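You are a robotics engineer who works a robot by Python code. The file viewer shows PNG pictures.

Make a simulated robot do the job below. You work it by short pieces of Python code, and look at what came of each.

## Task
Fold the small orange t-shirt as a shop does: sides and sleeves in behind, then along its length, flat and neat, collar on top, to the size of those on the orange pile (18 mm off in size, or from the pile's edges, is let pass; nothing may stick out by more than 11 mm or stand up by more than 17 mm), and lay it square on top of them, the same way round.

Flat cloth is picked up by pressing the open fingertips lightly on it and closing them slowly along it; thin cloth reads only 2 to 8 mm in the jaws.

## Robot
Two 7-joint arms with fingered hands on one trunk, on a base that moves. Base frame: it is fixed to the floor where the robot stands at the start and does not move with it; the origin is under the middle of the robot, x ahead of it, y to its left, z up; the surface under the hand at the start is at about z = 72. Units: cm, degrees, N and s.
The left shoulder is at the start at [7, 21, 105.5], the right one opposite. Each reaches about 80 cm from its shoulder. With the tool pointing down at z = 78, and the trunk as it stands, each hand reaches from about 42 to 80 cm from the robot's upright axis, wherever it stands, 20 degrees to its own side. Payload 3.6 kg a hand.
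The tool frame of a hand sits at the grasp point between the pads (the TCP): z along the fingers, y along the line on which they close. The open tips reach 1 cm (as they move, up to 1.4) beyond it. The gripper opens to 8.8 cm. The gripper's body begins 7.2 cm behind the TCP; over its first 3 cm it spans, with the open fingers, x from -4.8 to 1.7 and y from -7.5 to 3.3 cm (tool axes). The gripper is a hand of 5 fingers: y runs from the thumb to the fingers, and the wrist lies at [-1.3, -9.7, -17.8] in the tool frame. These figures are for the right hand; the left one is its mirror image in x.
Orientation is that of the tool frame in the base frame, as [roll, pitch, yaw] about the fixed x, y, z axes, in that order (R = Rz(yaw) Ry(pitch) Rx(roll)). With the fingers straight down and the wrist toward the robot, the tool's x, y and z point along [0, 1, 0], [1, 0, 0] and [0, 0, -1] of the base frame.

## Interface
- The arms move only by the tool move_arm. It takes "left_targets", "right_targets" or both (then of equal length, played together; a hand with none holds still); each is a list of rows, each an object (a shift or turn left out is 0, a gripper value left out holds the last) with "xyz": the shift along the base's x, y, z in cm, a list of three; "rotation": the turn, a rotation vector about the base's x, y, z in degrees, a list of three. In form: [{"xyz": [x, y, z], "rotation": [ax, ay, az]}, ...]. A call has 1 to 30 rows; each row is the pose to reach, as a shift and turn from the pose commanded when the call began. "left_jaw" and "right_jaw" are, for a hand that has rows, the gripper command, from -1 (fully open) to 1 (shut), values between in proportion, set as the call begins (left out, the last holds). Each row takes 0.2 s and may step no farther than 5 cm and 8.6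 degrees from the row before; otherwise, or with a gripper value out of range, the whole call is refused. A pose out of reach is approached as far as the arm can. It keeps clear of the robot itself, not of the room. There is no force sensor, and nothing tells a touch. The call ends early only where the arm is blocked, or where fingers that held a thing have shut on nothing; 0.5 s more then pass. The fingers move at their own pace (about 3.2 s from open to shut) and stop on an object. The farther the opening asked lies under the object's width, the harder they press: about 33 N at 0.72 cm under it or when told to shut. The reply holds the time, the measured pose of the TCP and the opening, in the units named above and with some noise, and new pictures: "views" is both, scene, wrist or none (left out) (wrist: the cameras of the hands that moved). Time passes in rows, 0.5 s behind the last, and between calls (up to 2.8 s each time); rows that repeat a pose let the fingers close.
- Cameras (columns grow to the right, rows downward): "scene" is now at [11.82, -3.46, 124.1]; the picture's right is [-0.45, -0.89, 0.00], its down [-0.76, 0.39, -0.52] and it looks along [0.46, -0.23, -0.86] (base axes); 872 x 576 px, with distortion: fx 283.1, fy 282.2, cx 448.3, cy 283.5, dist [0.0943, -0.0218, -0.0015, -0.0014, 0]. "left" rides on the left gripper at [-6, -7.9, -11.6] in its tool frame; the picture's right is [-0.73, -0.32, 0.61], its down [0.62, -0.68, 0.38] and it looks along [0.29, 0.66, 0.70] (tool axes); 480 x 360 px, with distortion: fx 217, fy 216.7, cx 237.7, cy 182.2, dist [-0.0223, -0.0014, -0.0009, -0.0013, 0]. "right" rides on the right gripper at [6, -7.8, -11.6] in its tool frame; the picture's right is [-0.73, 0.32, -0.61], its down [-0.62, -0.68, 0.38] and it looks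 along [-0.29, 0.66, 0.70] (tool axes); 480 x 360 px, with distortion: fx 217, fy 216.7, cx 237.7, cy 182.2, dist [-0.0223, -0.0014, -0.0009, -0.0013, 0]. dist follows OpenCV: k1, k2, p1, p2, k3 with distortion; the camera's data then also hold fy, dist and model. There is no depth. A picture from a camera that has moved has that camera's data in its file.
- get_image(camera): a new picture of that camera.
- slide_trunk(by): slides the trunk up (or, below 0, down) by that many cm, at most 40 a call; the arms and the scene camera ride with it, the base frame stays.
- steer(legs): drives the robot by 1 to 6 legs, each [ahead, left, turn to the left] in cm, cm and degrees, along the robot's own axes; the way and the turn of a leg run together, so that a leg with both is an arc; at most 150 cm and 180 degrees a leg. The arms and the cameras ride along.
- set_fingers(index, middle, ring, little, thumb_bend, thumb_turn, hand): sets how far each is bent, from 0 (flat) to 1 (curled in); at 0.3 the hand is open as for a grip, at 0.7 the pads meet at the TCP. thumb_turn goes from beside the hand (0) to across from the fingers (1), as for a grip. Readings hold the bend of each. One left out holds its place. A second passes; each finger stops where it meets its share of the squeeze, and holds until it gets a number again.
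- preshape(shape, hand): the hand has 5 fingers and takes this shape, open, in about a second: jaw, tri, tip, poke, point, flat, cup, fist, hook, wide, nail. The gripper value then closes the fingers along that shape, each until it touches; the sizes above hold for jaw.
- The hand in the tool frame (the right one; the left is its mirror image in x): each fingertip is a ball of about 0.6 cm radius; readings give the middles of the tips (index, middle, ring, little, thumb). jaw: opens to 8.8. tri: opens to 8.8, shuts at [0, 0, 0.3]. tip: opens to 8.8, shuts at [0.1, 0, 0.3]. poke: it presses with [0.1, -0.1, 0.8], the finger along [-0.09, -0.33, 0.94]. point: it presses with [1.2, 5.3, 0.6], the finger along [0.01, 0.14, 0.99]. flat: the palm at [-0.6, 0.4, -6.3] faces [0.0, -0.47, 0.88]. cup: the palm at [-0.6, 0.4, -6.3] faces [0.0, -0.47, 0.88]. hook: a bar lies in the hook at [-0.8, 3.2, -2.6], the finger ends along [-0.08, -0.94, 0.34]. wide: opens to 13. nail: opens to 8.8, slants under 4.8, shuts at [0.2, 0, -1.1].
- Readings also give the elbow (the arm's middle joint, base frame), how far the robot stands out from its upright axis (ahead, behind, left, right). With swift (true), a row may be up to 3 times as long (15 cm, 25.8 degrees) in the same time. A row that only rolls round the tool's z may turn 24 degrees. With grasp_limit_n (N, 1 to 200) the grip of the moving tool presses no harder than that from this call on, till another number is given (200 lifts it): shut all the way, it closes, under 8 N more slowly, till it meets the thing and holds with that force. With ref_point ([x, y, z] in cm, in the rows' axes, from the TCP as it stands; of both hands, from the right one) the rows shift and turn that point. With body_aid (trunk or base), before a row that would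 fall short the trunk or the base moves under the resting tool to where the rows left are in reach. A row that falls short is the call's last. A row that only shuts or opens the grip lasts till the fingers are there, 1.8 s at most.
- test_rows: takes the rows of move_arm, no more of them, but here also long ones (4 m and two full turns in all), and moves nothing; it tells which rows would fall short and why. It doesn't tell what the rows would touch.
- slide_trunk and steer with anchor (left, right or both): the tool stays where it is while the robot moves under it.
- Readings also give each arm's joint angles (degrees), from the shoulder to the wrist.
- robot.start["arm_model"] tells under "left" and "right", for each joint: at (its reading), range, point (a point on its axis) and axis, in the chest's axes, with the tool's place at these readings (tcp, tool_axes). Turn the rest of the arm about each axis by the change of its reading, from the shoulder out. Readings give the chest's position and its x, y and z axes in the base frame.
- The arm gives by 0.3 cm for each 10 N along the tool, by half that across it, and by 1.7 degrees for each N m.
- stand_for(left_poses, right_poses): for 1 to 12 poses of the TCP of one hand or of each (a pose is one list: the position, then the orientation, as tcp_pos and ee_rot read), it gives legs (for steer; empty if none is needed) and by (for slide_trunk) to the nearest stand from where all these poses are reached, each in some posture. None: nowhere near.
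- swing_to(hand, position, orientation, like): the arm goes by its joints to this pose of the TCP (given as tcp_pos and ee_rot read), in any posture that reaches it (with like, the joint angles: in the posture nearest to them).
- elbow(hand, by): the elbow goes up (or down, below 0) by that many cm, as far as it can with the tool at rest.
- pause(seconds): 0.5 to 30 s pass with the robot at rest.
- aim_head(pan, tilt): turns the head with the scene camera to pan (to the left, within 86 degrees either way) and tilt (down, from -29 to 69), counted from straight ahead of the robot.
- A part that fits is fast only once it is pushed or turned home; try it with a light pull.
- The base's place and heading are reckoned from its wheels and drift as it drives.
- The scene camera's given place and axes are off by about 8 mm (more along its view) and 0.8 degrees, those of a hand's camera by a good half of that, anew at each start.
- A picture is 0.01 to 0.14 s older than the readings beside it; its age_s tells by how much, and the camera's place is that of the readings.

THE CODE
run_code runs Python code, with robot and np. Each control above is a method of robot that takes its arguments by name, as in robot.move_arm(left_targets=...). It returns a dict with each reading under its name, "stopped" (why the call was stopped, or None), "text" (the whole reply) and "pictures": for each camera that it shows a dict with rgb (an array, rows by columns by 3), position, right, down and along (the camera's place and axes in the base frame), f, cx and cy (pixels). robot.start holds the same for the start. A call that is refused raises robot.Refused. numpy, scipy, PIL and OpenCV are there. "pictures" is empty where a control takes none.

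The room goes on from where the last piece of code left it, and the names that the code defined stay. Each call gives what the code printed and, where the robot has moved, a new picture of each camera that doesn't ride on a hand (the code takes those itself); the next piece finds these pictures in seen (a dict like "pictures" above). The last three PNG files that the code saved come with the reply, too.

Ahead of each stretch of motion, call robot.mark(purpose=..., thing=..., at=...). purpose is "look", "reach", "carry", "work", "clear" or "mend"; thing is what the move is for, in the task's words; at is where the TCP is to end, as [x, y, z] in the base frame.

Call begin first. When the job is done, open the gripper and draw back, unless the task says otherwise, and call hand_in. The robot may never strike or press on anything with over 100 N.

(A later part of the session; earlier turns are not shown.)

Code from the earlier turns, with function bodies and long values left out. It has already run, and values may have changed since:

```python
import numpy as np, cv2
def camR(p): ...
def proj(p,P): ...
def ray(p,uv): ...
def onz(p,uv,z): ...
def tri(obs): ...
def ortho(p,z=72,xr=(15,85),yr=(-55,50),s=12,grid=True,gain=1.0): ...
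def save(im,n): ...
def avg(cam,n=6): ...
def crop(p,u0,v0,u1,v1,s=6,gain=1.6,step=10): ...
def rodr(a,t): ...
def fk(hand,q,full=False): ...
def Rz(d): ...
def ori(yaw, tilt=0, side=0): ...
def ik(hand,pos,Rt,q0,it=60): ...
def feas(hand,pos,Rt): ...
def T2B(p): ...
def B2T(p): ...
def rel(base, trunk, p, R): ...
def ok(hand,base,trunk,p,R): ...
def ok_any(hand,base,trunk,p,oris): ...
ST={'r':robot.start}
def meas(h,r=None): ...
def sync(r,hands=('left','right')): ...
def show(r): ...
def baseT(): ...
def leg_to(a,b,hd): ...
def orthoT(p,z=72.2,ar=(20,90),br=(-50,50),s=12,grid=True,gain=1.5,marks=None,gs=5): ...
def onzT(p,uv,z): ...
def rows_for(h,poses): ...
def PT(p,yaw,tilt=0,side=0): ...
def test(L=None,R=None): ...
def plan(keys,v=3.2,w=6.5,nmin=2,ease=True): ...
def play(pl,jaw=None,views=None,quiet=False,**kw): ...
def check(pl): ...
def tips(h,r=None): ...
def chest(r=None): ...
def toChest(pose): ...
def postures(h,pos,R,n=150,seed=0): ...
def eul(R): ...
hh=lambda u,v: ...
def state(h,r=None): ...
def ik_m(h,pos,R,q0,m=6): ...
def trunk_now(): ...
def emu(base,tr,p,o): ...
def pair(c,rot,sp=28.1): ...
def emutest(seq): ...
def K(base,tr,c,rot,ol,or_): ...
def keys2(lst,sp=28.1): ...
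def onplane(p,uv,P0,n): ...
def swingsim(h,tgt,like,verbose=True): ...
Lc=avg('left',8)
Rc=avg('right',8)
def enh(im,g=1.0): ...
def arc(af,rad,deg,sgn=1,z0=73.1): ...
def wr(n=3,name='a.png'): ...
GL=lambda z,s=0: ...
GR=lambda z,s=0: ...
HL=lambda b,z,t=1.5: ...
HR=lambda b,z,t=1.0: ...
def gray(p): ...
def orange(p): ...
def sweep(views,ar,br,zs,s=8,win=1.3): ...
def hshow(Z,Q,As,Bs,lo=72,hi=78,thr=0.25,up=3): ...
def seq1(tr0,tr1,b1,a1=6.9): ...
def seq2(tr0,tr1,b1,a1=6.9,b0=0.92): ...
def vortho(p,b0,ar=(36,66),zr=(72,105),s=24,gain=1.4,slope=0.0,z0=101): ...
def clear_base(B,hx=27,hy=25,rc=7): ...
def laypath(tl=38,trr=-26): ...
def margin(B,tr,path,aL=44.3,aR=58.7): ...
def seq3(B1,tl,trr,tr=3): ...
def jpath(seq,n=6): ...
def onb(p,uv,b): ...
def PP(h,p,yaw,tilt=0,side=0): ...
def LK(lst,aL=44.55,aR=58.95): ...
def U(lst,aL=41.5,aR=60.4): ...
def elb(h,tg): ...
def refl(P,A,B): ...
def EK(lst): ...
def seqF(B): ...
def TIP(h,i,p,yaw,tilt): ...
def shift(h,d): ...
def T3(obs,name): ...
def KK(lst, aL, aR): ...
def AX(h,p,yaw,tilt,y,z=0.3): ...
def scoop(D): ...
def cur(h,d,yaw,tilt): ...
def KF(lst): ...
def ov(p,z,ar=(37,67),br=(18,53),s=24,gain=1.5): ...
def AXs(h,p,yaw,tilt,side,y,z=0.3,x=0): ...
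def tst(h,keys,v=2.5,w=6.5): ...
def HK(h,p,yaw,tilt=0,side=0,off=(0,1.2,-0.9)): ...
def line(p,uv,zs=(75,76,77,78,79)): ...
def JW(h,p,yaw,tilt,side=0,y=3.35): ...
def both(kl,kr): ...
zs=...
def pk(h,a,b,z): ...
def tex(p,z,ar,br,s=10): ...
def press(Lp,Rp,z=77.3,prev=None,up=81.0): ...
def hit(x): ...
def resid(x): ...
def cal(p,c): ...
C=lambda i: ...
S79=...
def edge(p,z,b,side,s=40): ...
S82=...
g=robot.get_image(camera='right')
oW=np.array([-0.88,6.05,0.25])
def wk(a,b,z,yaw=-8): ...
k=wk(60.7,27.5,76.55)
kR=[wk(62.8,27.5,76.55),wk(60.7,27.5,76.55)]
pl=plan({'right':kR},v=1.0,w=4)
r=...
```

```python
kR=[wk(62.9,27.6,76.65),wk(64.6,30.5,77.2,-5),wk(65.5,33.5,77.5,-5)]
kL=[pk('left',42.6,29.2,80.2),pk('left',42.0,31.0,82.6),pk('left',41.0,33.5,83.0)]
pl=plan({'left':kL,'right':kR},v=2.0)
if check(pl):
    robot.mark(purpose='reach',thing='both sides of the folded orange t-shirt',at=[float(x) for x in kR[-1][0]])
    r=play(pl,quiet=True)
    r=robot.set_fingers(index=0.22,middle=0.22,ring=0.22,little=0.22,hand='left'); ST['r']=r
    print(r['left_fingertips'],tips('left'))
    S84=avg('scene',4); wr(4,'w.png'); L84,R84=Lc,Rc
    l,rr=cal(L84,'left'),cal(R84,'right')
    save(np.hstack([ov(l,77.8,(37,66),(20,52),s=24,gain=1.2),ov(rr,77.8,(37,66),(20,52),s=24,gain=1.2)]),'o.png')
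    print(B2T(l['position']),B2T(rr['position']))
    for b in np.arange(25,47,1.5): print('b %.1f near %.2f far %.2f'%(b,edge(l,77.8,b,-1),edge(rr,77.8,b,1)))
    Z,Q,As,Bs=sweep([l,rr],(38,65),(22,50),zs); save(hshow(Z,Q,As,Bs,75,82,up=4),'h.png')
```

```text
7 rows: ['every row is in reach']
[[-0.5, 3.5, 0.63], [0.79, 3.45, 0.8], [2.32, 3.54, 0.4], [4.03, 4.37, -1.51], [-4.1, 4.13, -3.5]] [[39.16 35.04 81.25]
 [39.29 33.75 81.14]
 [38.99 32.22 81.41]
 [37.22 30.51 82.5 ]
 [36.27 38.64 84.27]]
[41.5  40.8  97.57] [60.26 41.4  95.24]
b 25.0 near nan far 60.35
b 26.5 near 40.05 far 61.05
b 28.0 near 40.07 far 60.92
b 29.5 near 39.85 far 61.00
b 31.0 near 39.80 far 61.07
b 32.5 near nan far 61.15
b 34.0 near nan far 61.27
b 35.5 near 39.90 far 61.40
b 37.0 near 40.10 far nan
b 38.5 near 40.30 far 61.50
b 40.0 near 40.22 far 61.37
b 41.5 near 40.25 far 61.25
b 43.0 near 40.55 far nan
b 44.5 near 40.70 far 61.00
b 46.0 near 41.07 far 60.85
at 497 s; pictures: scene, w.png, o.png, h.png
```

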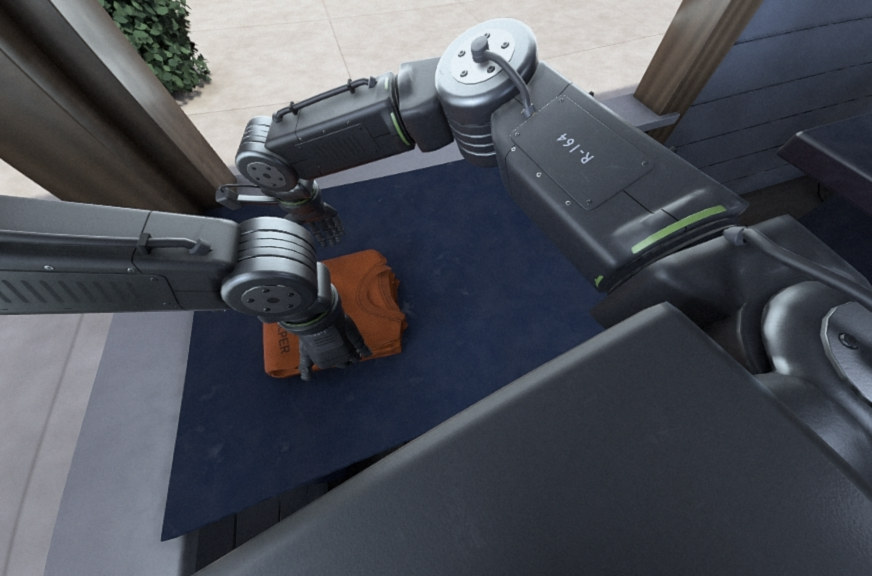

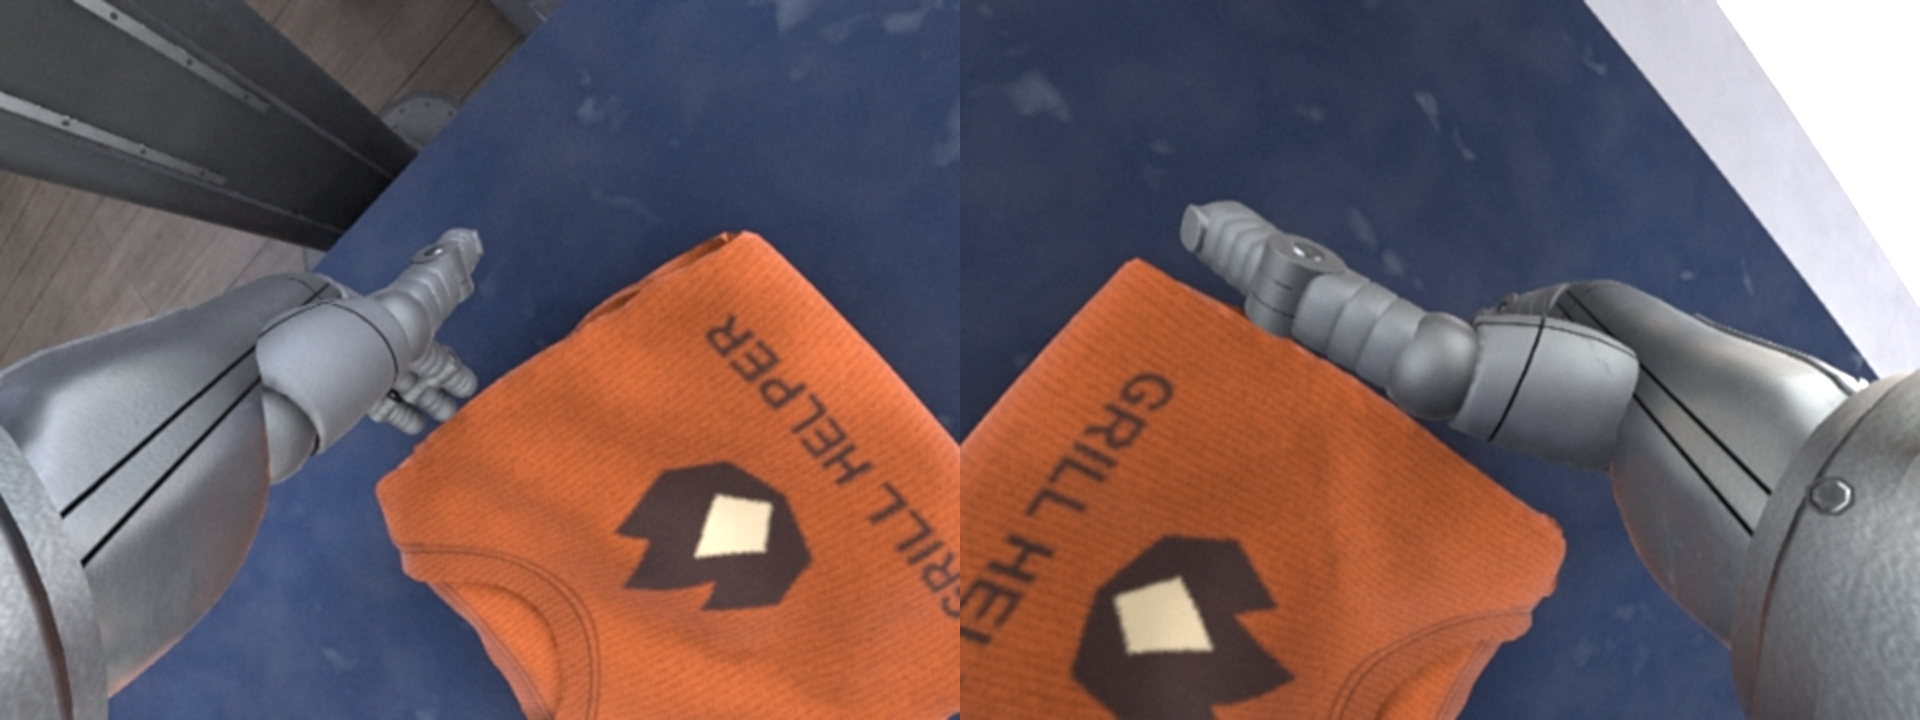

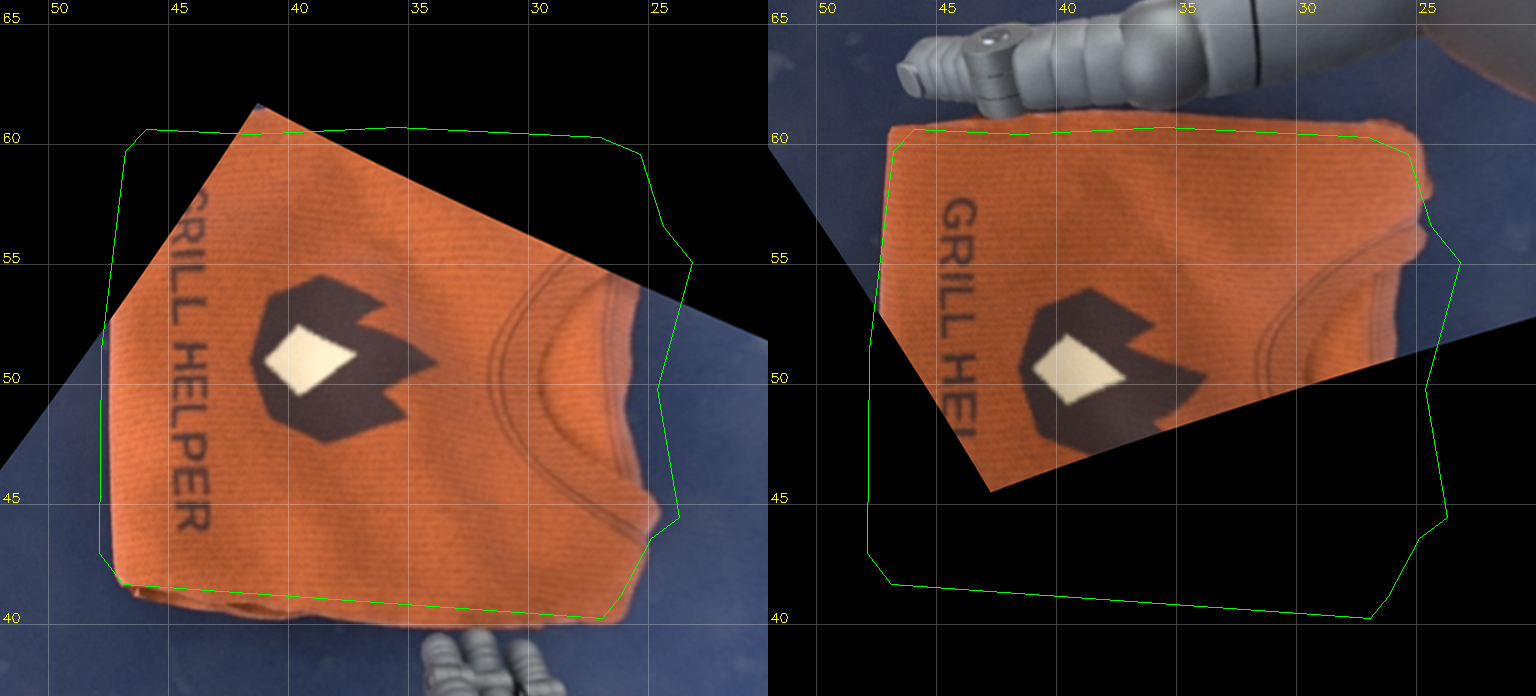

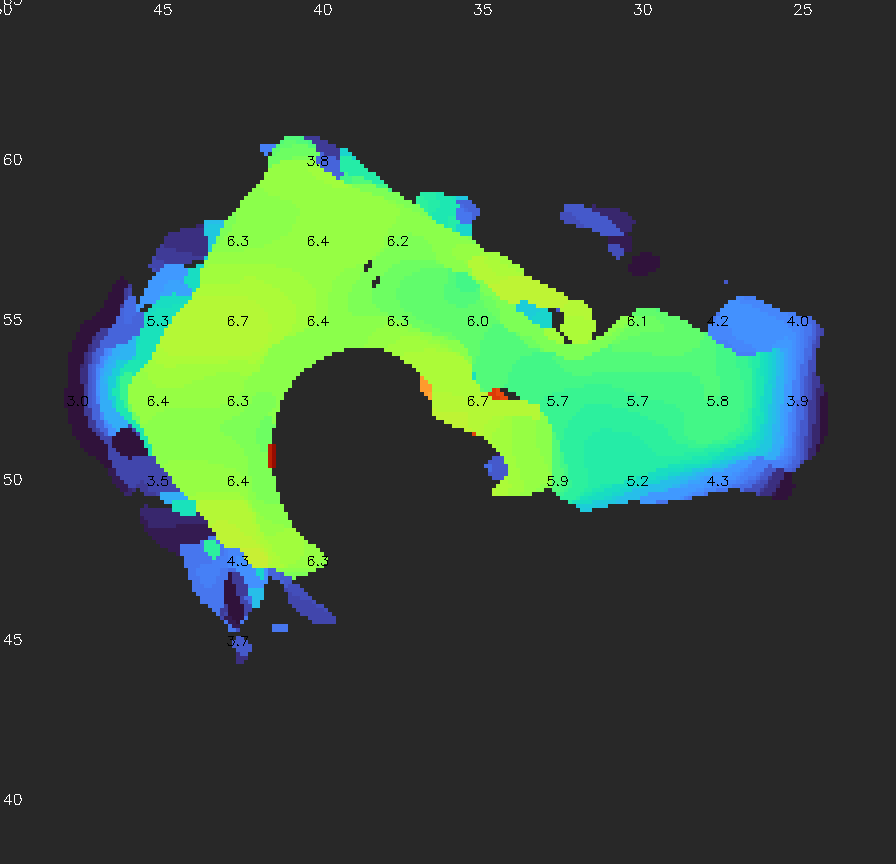

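```python
oWL=np.array([0.88,6.05,0.25])
def wl(a,b,z,yaw=-177): return HK('left',(a,b,z),yaw,-35,0,oWL)
k=wl(40.6,35,76.9); print(np.array([B2T(k[0]+k[1]@(np.array(t)*[-1,1,1])) for t in r['right_fingertips'][:4]]).round(2))
kL=[wl(37.3,34.6,77.6),wl(38.3,34.8,76.9)]
kR=[wk(64.0,34.6,77.0,-9),wk(63.0,35.0,76.85,-9)]
pl=plan({'left':kL,'right':kR},v=1.5,w=4)
if check(pl):
    r=play(pl,quiet=True); print(tips('left'),tips('right'))
    tl,tr=tips('left'),tips('right')
    assert tl[:3,2].min()>76.7 and tr[:3,2].min()>76.7
    dl=40.65-tl[:3,0].mean(); dr=60.6-tr[:3,0].mean(); print(dl,dr)
    kL=[shift('left',(dl,0,0))]; kR=[shift('right',(dr,0,0))]
    robot.mark(purpose='work',thing='sides of the small orange t-shirt (squeeze them flush)',at=[float(x) for x in kL[-1][0]])
    r=play(plan({'left':kL,'right':kR},v=1.0),quiet=True); print(state('left'),tips('left'));print(state('right'),tips('right'))
    S85=avg('scene',4); wr(4,'w.png'); L85,R85=Lc,Rc
    l,rr=cal(L85,'left'),cal(R85,'right')
    Z,Q,As,Bs=sweep([l,rr],(38,65),(22,50),zs); save(hshow(Z,Q,As,Bs,75,82,up=4),'h.png')
```

```text
[[40.66 36.47 77.41]
 [40.45 34.97 77.04]
 [40.47 33.47 77.39]
 [40.04 32.09 79.09]]
5 rows: ['every row is in reach']
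[[38.64 36.44 77.5 ]
 [38.23 34.88 76.94]
 [38.19 33.46 77.29]
 [38.04 31.73 79.15]
 [37.49 39.91 81.04]] [[63.08 36.74 77.27]
 [63.16 35.22 76.92]
 [62.96 33.73 77.28]
 [63.11 32.33 79.01]
 [59.72 45.19 85.32]]
2.2985541378132126 -2.467290182856189
dz -0.05 tipz [77.26 76.96 77.28 81.03] bend [0.22, 0.22, 0.22, 0.25, 0.76, 0.21] rot [-145.2, -0.1, -93.5] [[40.52 36.48 77.26]
 [40.51 34.94 76.96]
 [40.52 33.51 77.28]
 [40.4  31.73 79.17]
 [39.82 39.96 81.03]]
dz -0.10 tipz [77.23 76.89 77.24 85.28] bend [0.25, 0.22, 0.22, 0.21, 0.4, 0.19] rot [-149.9, 0.0, 74.9] [[60.69 36.73 77.23]
 [60.77 35.21 76.89]
 [60.57 33.72 77.24]
 [60.72 32.32 78.98]
 [57.32 45.18 85.28]]
at 500 s; pictures: scene, w.png, h.png
```

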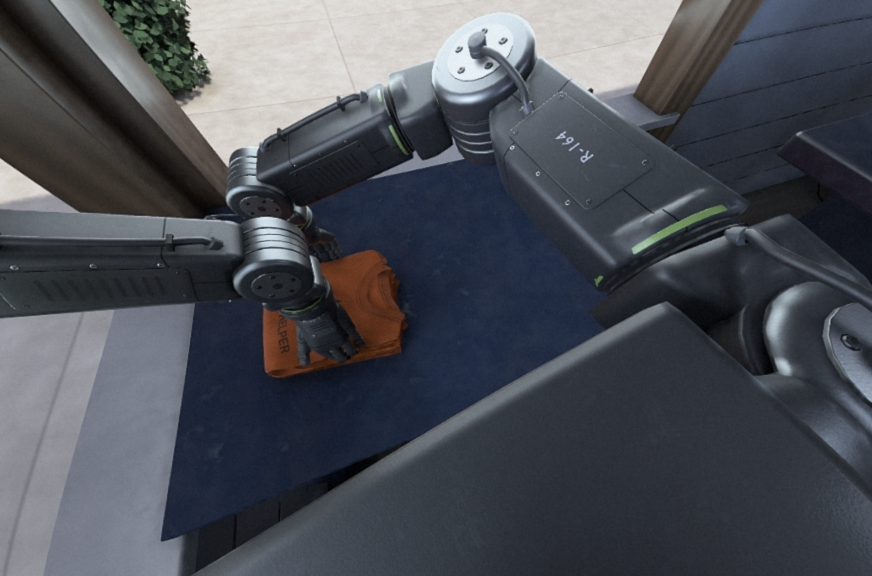

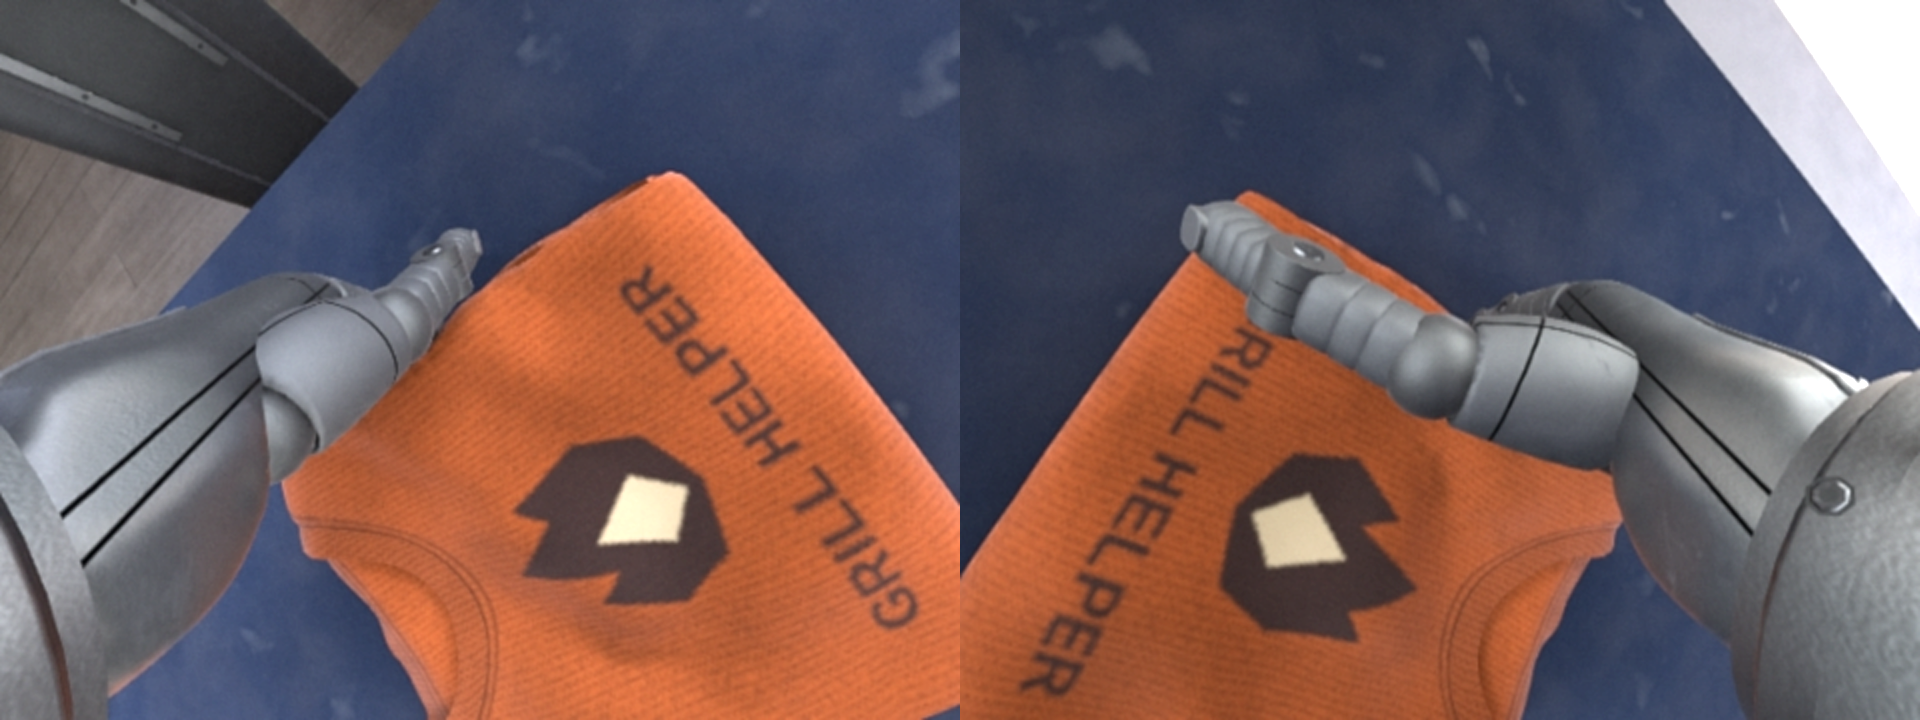

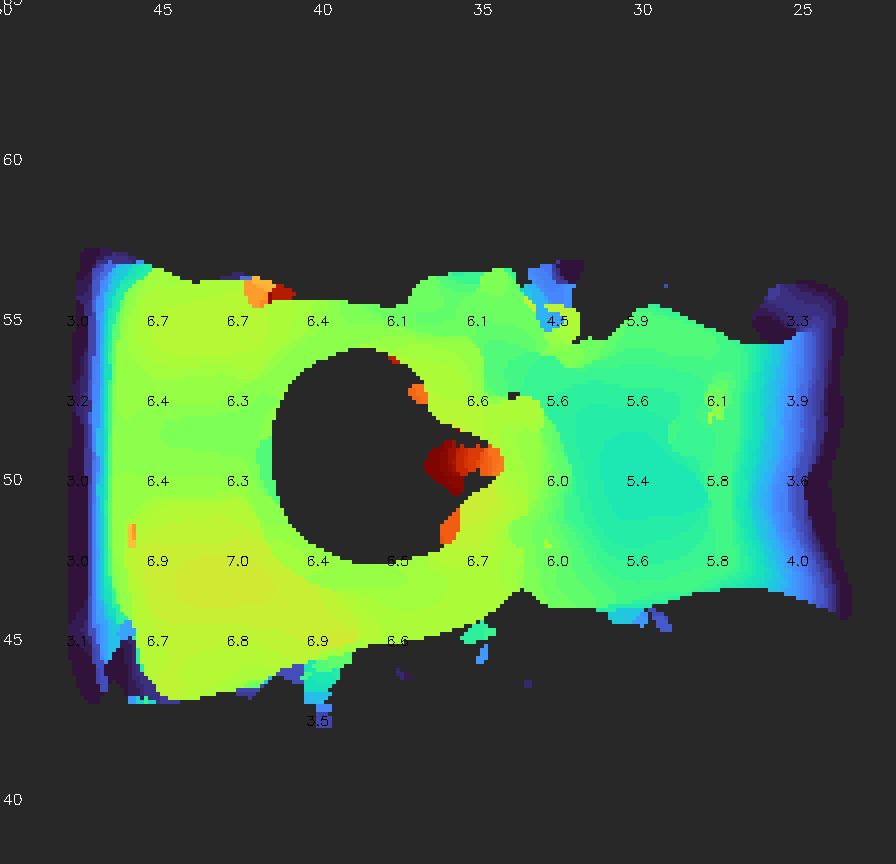

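```python
kL=[wl(38.2,35.0,77.0),wl(36.3,40.7,77.0)]
kR=[wk(63.2,35.2,77.0,-9),wk(65.8,40.3,77.0,-7)]
pl=plan({'left':kL,'right':kR},v=1.8,w=4)
if check(pl):
    robot.mark(purpose='reach',thing='both sides of the folded orange t-shirt',at=[float(x) for x in kL[-1][0]])
    r=play(pl,quiet=True); print(tips('left'),tips('right'))
    S86=avg('scene',4); wr(4,'w.png'); L86,R86=Lc,Rc
    l,rr=cal(L86,'left'),cal(R86,'right')
    save(np.hstack([ov(l,77.8,(37,66),(20,52),s=24,gain=1.2),ov(rr,77.8,(37,66),(20,52),s=24,gain=1.2)]),'o.png')
    print(B2T(l['position']),B2T(rr['position']))
    for b in np.arange(25,47,1.5): print('b %.1f near %.2f far %.2f'%(b,edge(l,77.8,b,-1),edge(rr,77.8,b,1)))
    save(crop(S86,250,230,430,400,s=6,gain=1.9),'c.png')
```

```text
7 rows: ['every row is in reach']
[[36.21 42.39 77.34]
 [36.2  40.86 77.05]
 [36.21 39.43 77.36]
 [35.98 37.7  79.22]
 [35.51 45.89 81.1 ]] [[65.85 42.   77.36]
 [65.97 40.48 77.03]
 [65.82 38.99 77.39]
 [66.01 37.6  79.13]
 [62.24 50.39 85.38]]
[40.67 48.3  94.39] [60.85 48.51 94.64]
b 25.0 near 44.35 far nan
b 26.5 near 40.10 far nan
b 28.0 near 40.10 far 61.17
b 29.5 near 40.05 far 60.97
b 31.0 near 39.97 far 60.97
b 32.5 near 39.75 far 60.95
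b 34.0 near 40.00 far 61.00
b 35.5 near 40.25 far 61.07
b 37.0 near 40.37 far 61.12
b 38.5 near 40.30 far 61.27
b 40.0 near 40.30 far 61.30
b 41.5 near 40.20 far 61.35
b 43.0 near 40.40 far nan
b 44.5 near 40.57 far 61.05
b 46.0 near 40.92 far 60.90
at 502 s; pictures: scene, w.png, o.png, c.png
```

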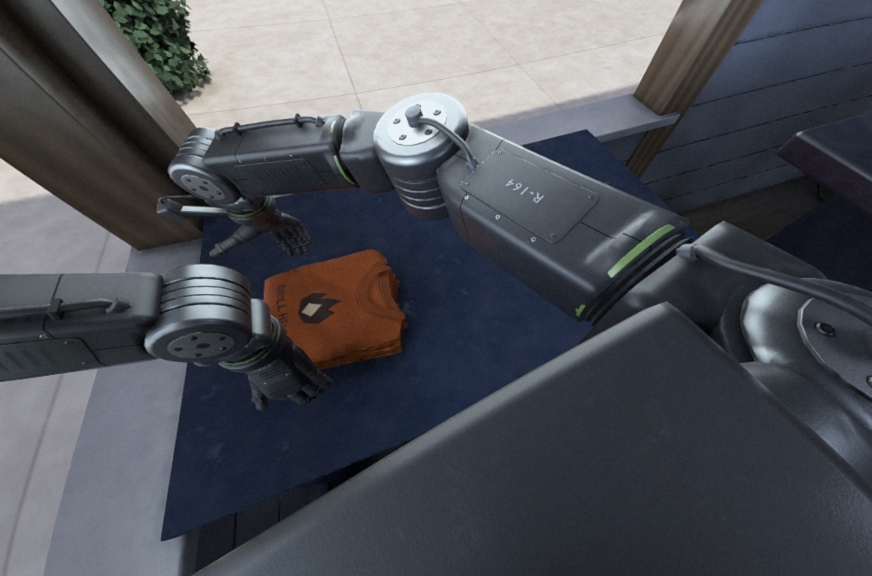

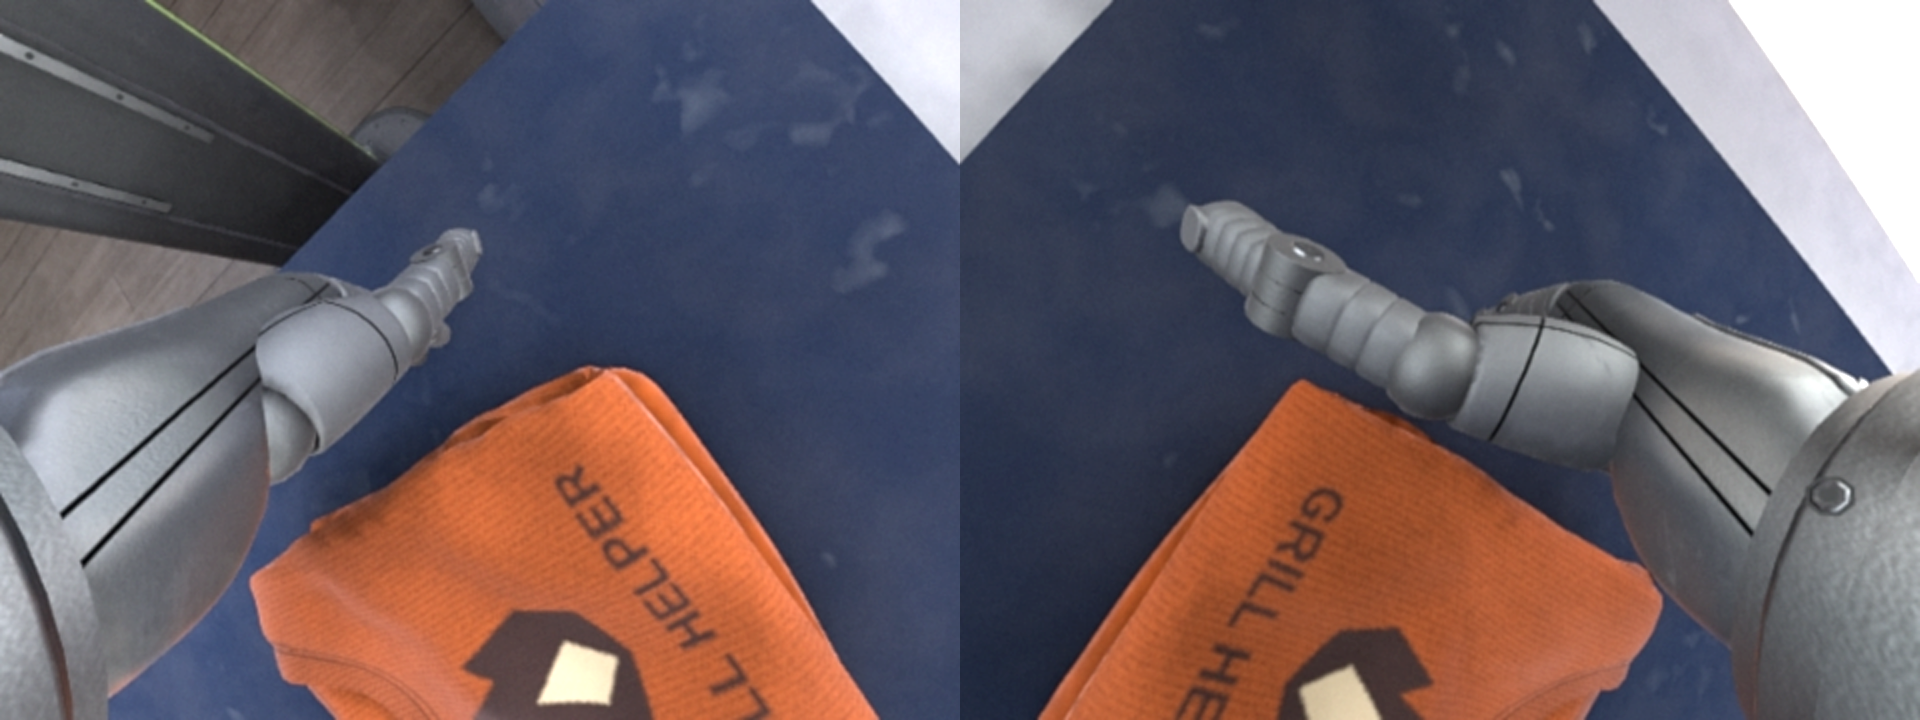

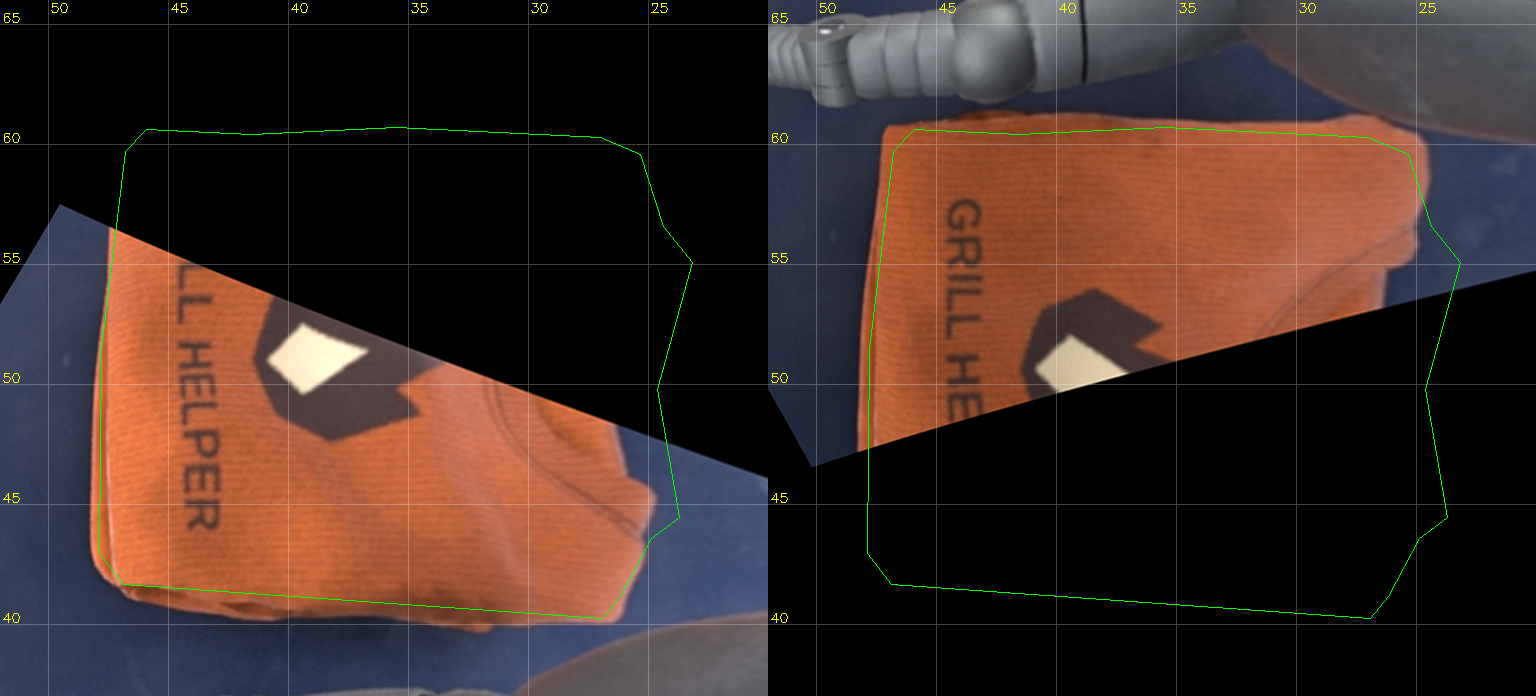

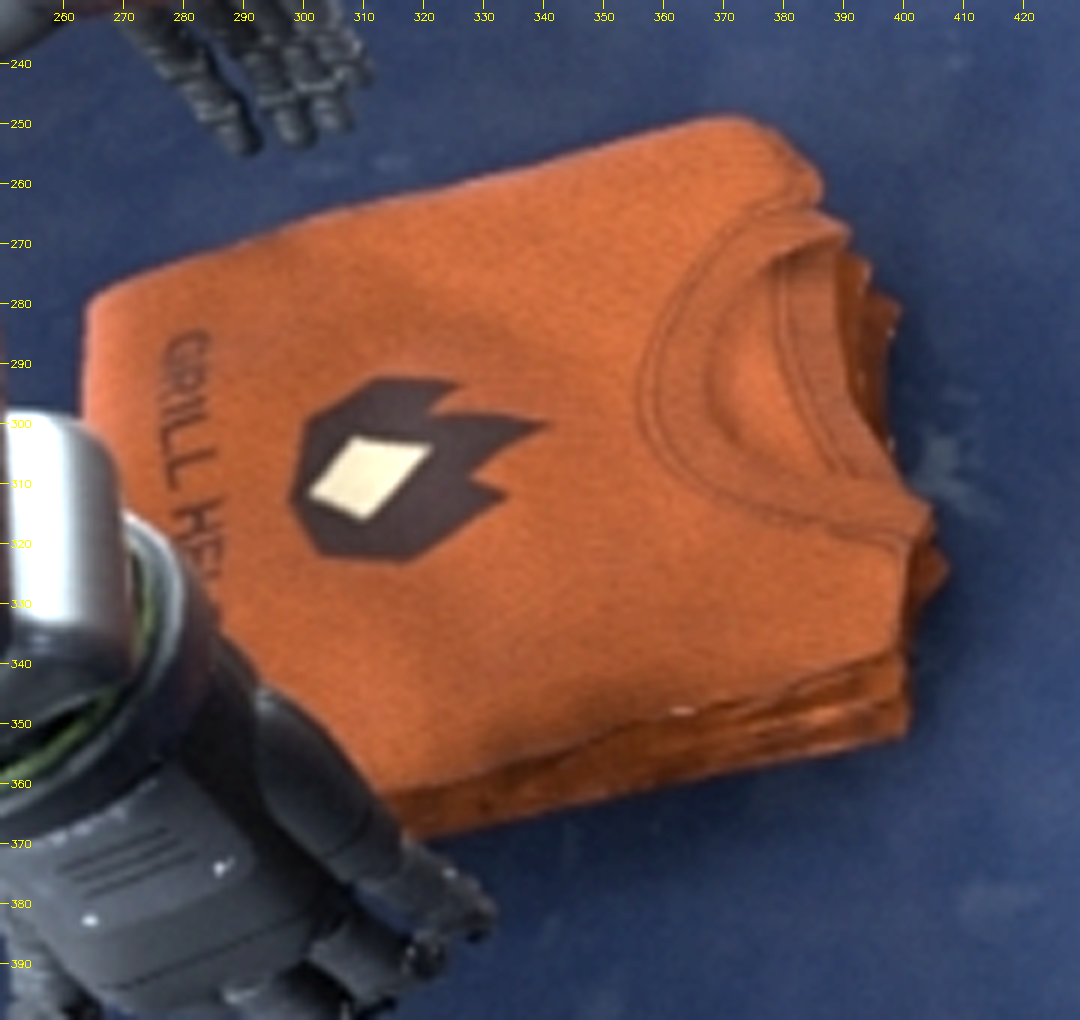

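```python
kL=[wl(38.6,41.3,76.65),wl(41.05,41.3,76.7)]
kR=[wk(63.2,40.7,76.65,-7),wk(60.55,40.7,76.7,-7)]
pl=plan({'left':kL,'right':kR},v=1.1,w=4)
if check(pl):
    robot.mark(purpose='work',thing='sides of the small orange t-shirt (squeeze them flush)',at=[float(x) for x in kL[-1][0]])
    r=play(pl,quiet=True); print(state('left'),tips('left'));print(state('right'),tips('right'))
    kL=[wl(38.6,41.3,76.8),wl(36.8,39,80),wl(36.0,35.0,83)]
    kR=[wk(63.0,40.7,76.8,-7),wk(65,38.5,80,-5),wk(66.3,34.3,83,-2)]
    pl=plan({'left':kL,'right':kR},v=2.2,w=4)
    if check(pl):
        robot.mark(purpose='clear',thing='small orange t-shirt',at=[float(x) for x in kL[-1][0]])
        r=play(pl,quiet=True)
        S87=avg('scene',4); wr(5,'w.png'); L87,R87=Lc,Rc
        l,rr=cal(L87,'left'),cal(R87,'right')
        save(np.hstack([ov(l,77.8,(37,66),(20,52),s=24,gain=1.2),ov(rr,77.8,(37,66),(20,52),s=24,gain=1.2)]),'o.png')
        print(B2T(l['position']),B2T(rr['position']))
        for b in np.arange(25,47,1.5): print('b %.1f near %.2f far %.2f'%(b,edge(l,77.8,b,-1),edge(rr,77.8,b,1)))
        Z,Q,As,Bs=sweep([l,rr],(38,65),(22,50),zs); save(hshow(Z,Q,As,Bs,75,82,up=4),'h.png')
```

```text
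7 rows: ['every row is in reach']
dz -0.03 tipz [77.09 76.78 77.11 80.86] bend [0.22, 0.22, 0.22, 0.22, 0.76, 0.21] rot [-145.3, -0.1, -93.5] [[40.94 42.94 77.09]
 [40.86 41.41 76.78]
 [40.95 39.98 77.11]
 [40.72 38.25 78.96]
 [40.25 46.43 80.86]]
dz -0.10 tipz [77.08 76.75 77.11 85.09] bend [0.25, 0.22, 0.22, 0.21, 0.4, 0.19] rot [-149.9, 0.3, 76.5] [[60.66 42.39 77.08]
 [60.78 40.87 76.75]
 [60.62 39.38 77.11]
 [60.81 38.   78.85]
 [57.05 50.79 85.09]]
8 rows: ['every row is in reach']
[ 40.3   42.55 100.44] [ 60.62  41.93 100.73]
b 25.0 near nan far 60.12
b 26.5 near 40.05 far 61.27
b 28.0 near 40.05 far 61.05
b 29.5 near 39.57 far 61.02
b 31.0 near 39.75 far 61.05
b 32.5 near 39.95 far 61.00
b 34.0 near 40.10 far 61.02
b 35.5 near 40.22 far 61.12
b 37.0 near 40.40 far 61.15
b 38.5 near 40.45 far 61.15
b 40.0 near 40.60 far 61.22
b 41.5 near 40.80 far 61.32
b 43.0 near 40.97 far nan
b 44.5 near 40.85 far 60.97
b 46.0 near 41.15 far 60.82
at 506 s; pictures: scene, w.png, o.png, h.png
```

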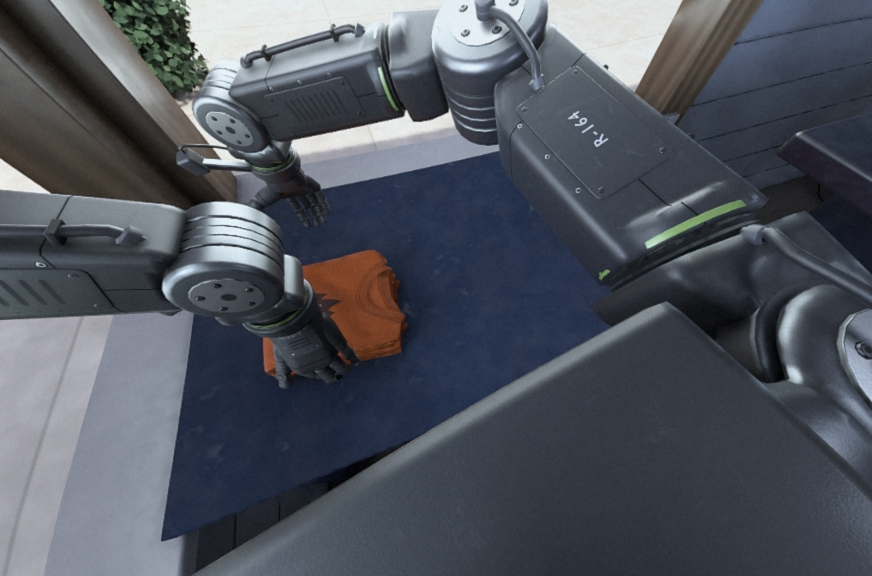

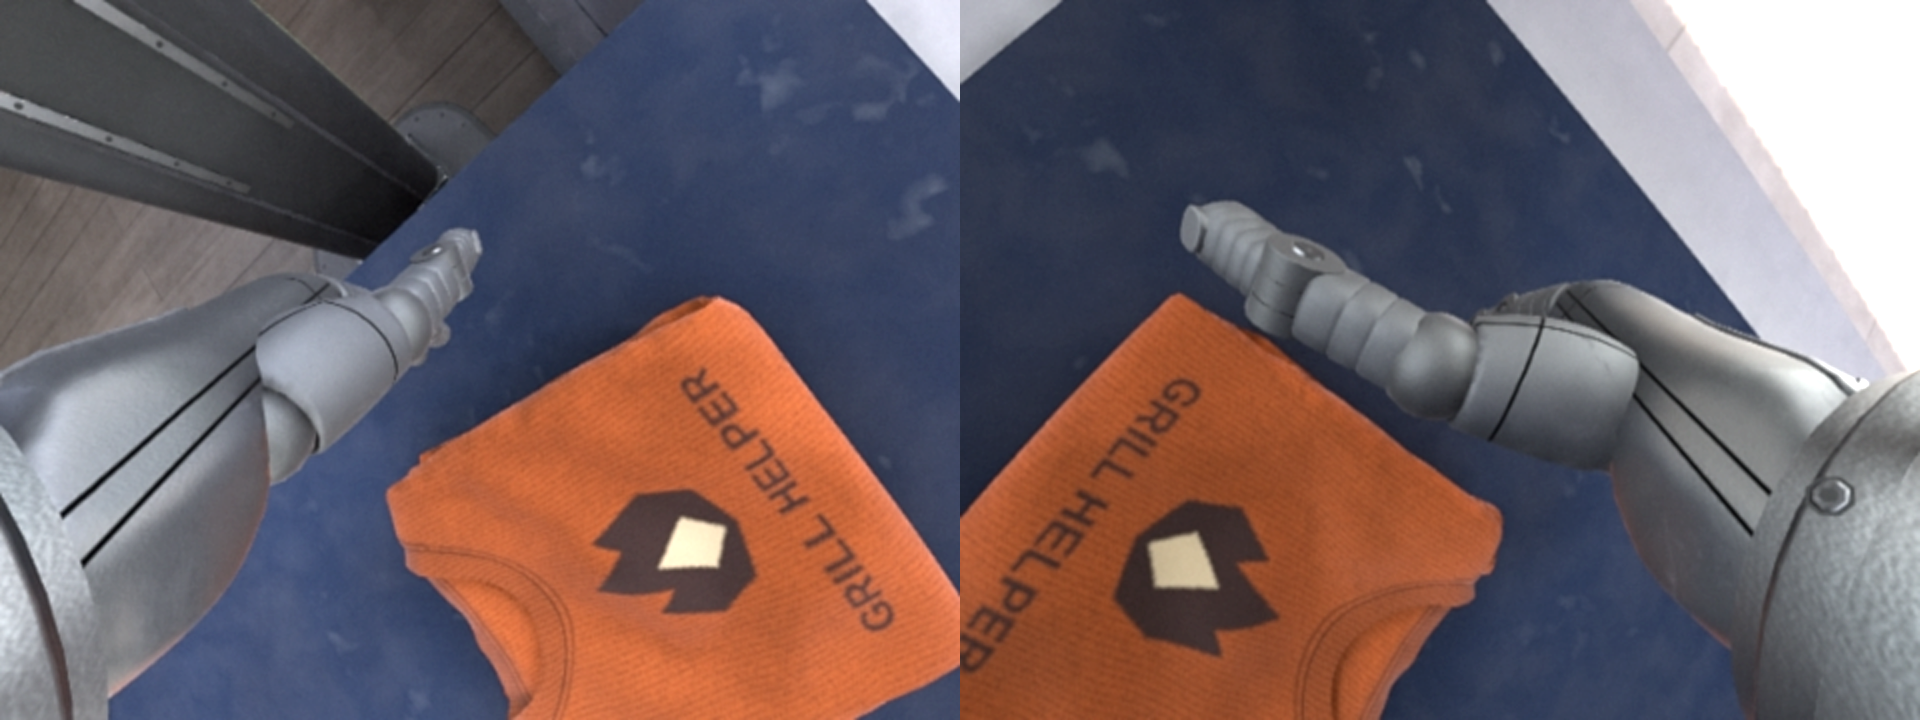

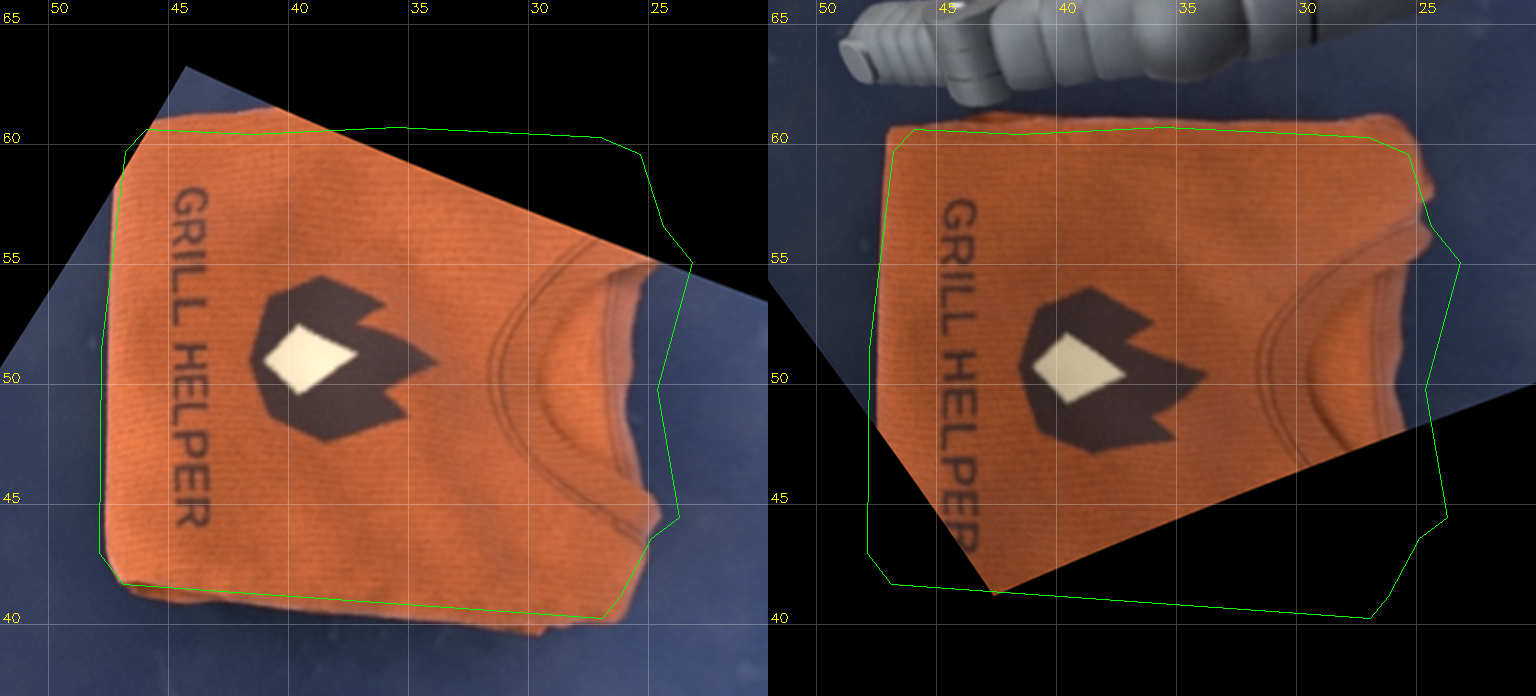

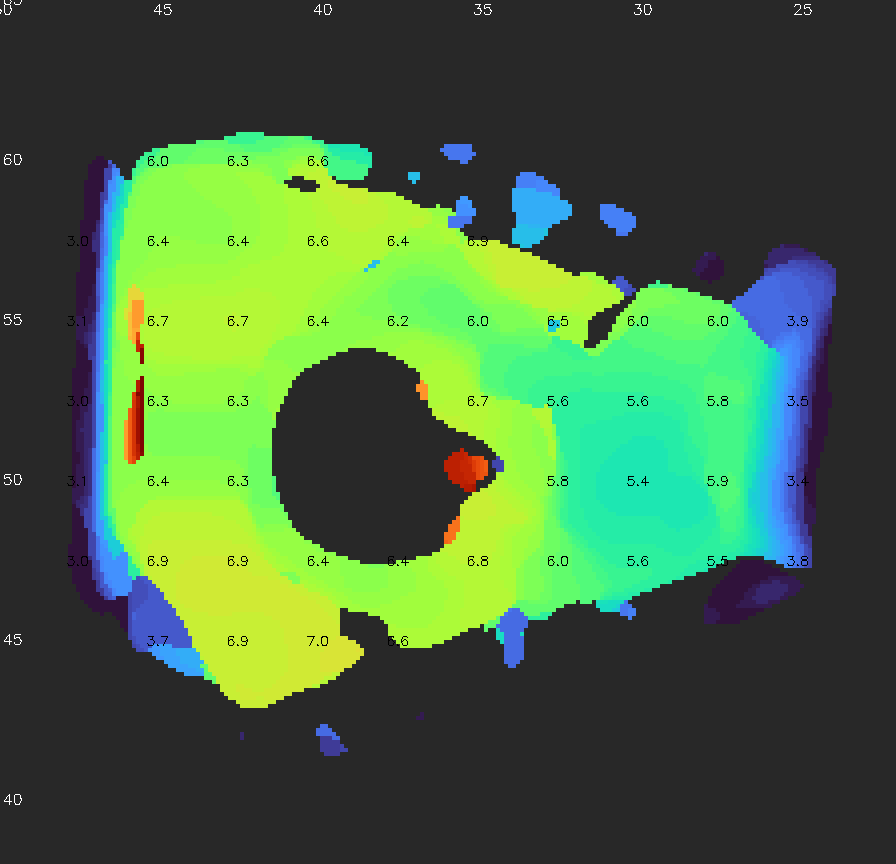

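```python
save(np.hstack([crop(R87,210,230,300,320,s=8,gain=1.5),crop(S87,345,238,410,303,s=11,gain=1.9)[:715].repeat(1,0).copy()[:715] if False else cv2.resize(crop(S87,345,238,410,303,s=11,gain=1.9),(720,720))]),'c.png')
l,rr,ss=cal(L87,'left'),cal(R87,'right'),cal(S87,'scene')
print('far silhouette from the head camera (a at z=78.5)')
for b in np.arange(26,38,1.5): print('b %.1f  %.2f   before %.2f'%(b,edge(ss,78.5,b,1),edge(cal(S79,'scene'),78.5,b,1)))
```

```text
far silhouette from the head camera (a at z=78.5)
b 26.0  60.50   before 60.62
b 27.5  60.82   before 61.15
b 29.0  60.90   before 61.15
b 30.5  60.87   before 61.25
b 32.0  60.80   before 61.25
b 33.5  60.77   before 61.12
b 35.0  60.82   before 61.10
b 36.5  60.85   before nan
at 506 s; pictures: c.png
```

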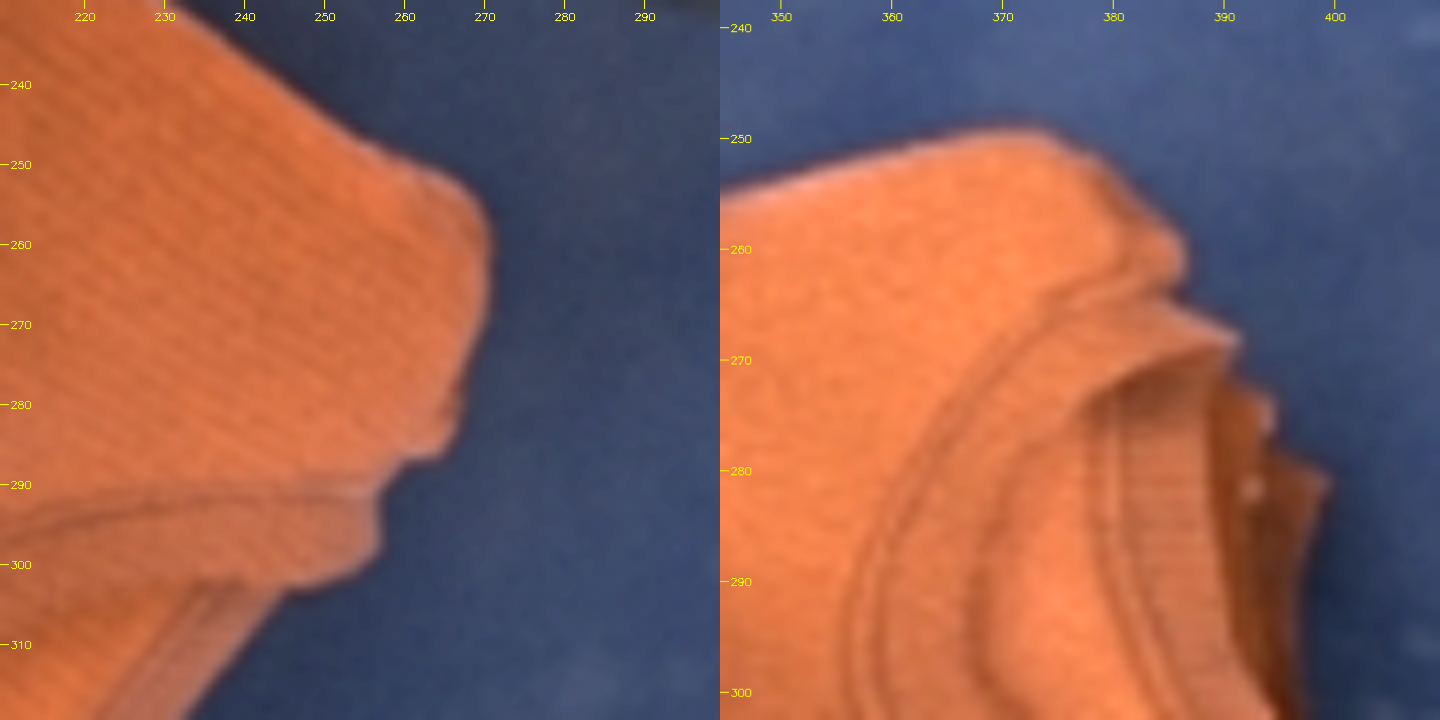

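```python
for nm,uv,z in [('hem bump',(386.5,260),77.0),('hem bump2',(383,255),77.0),('top sh',(381,258),77.8),('top sh corner',(374,250),78.3),('far tip',(391.3,268),76.8)]:
    print(nm,onzT(ss,[uv],z)[0].round(2))
kL=[wl(38.0,33.0,88.0,-180)]
kR=[wk(66.0,19.0,86,0)]
pl=plan({'left':kL,'right':kR},v=3.0,w=4)
if check(pl):
    robot.mark(purpose='clear',thing='small orange t-shirt',at=[float(x) for x in kR[-1][0]])
    r=play(pl,quiet=True)
    S88=avg('scene',4); wr(5,'w.png'); L88,R88=Lc,Rc
    l2,r2=cal(L88,'left'),cal(R88,'right')
    save(np.hstack([ov(l2,77.8,(37,66),(19,51),s=24,gain=1.2),ov(r2,77.0,(37,66),(19,51),s=24,gain=1.2)]),'o.png')
    print(B2T(l2['position']),B2T(r2['position']))
    Z,Q,As,Bs=sweep([l,rr,l2,r2],(38,65),(22,50),zs); save(hshow(Z,Q,As,Bs,75,82,up=4),'h.png')
```

```text
hem bump [58.   23.87 77.  ]
hem bump2 [59.54 24.26 77.  ]
top sh [58.26 24.82 77.8 ]
top sh corner [60.39 25.69 78.3 ]
far tip [55.8  23.43 76.8 ]
8 rows: ['every row is in reach']
[ 42.68  40.24 105.48] [ 60.16  26.36 103.71]
at 508 s; pictures: scene, w.png, o.png, h.png
```

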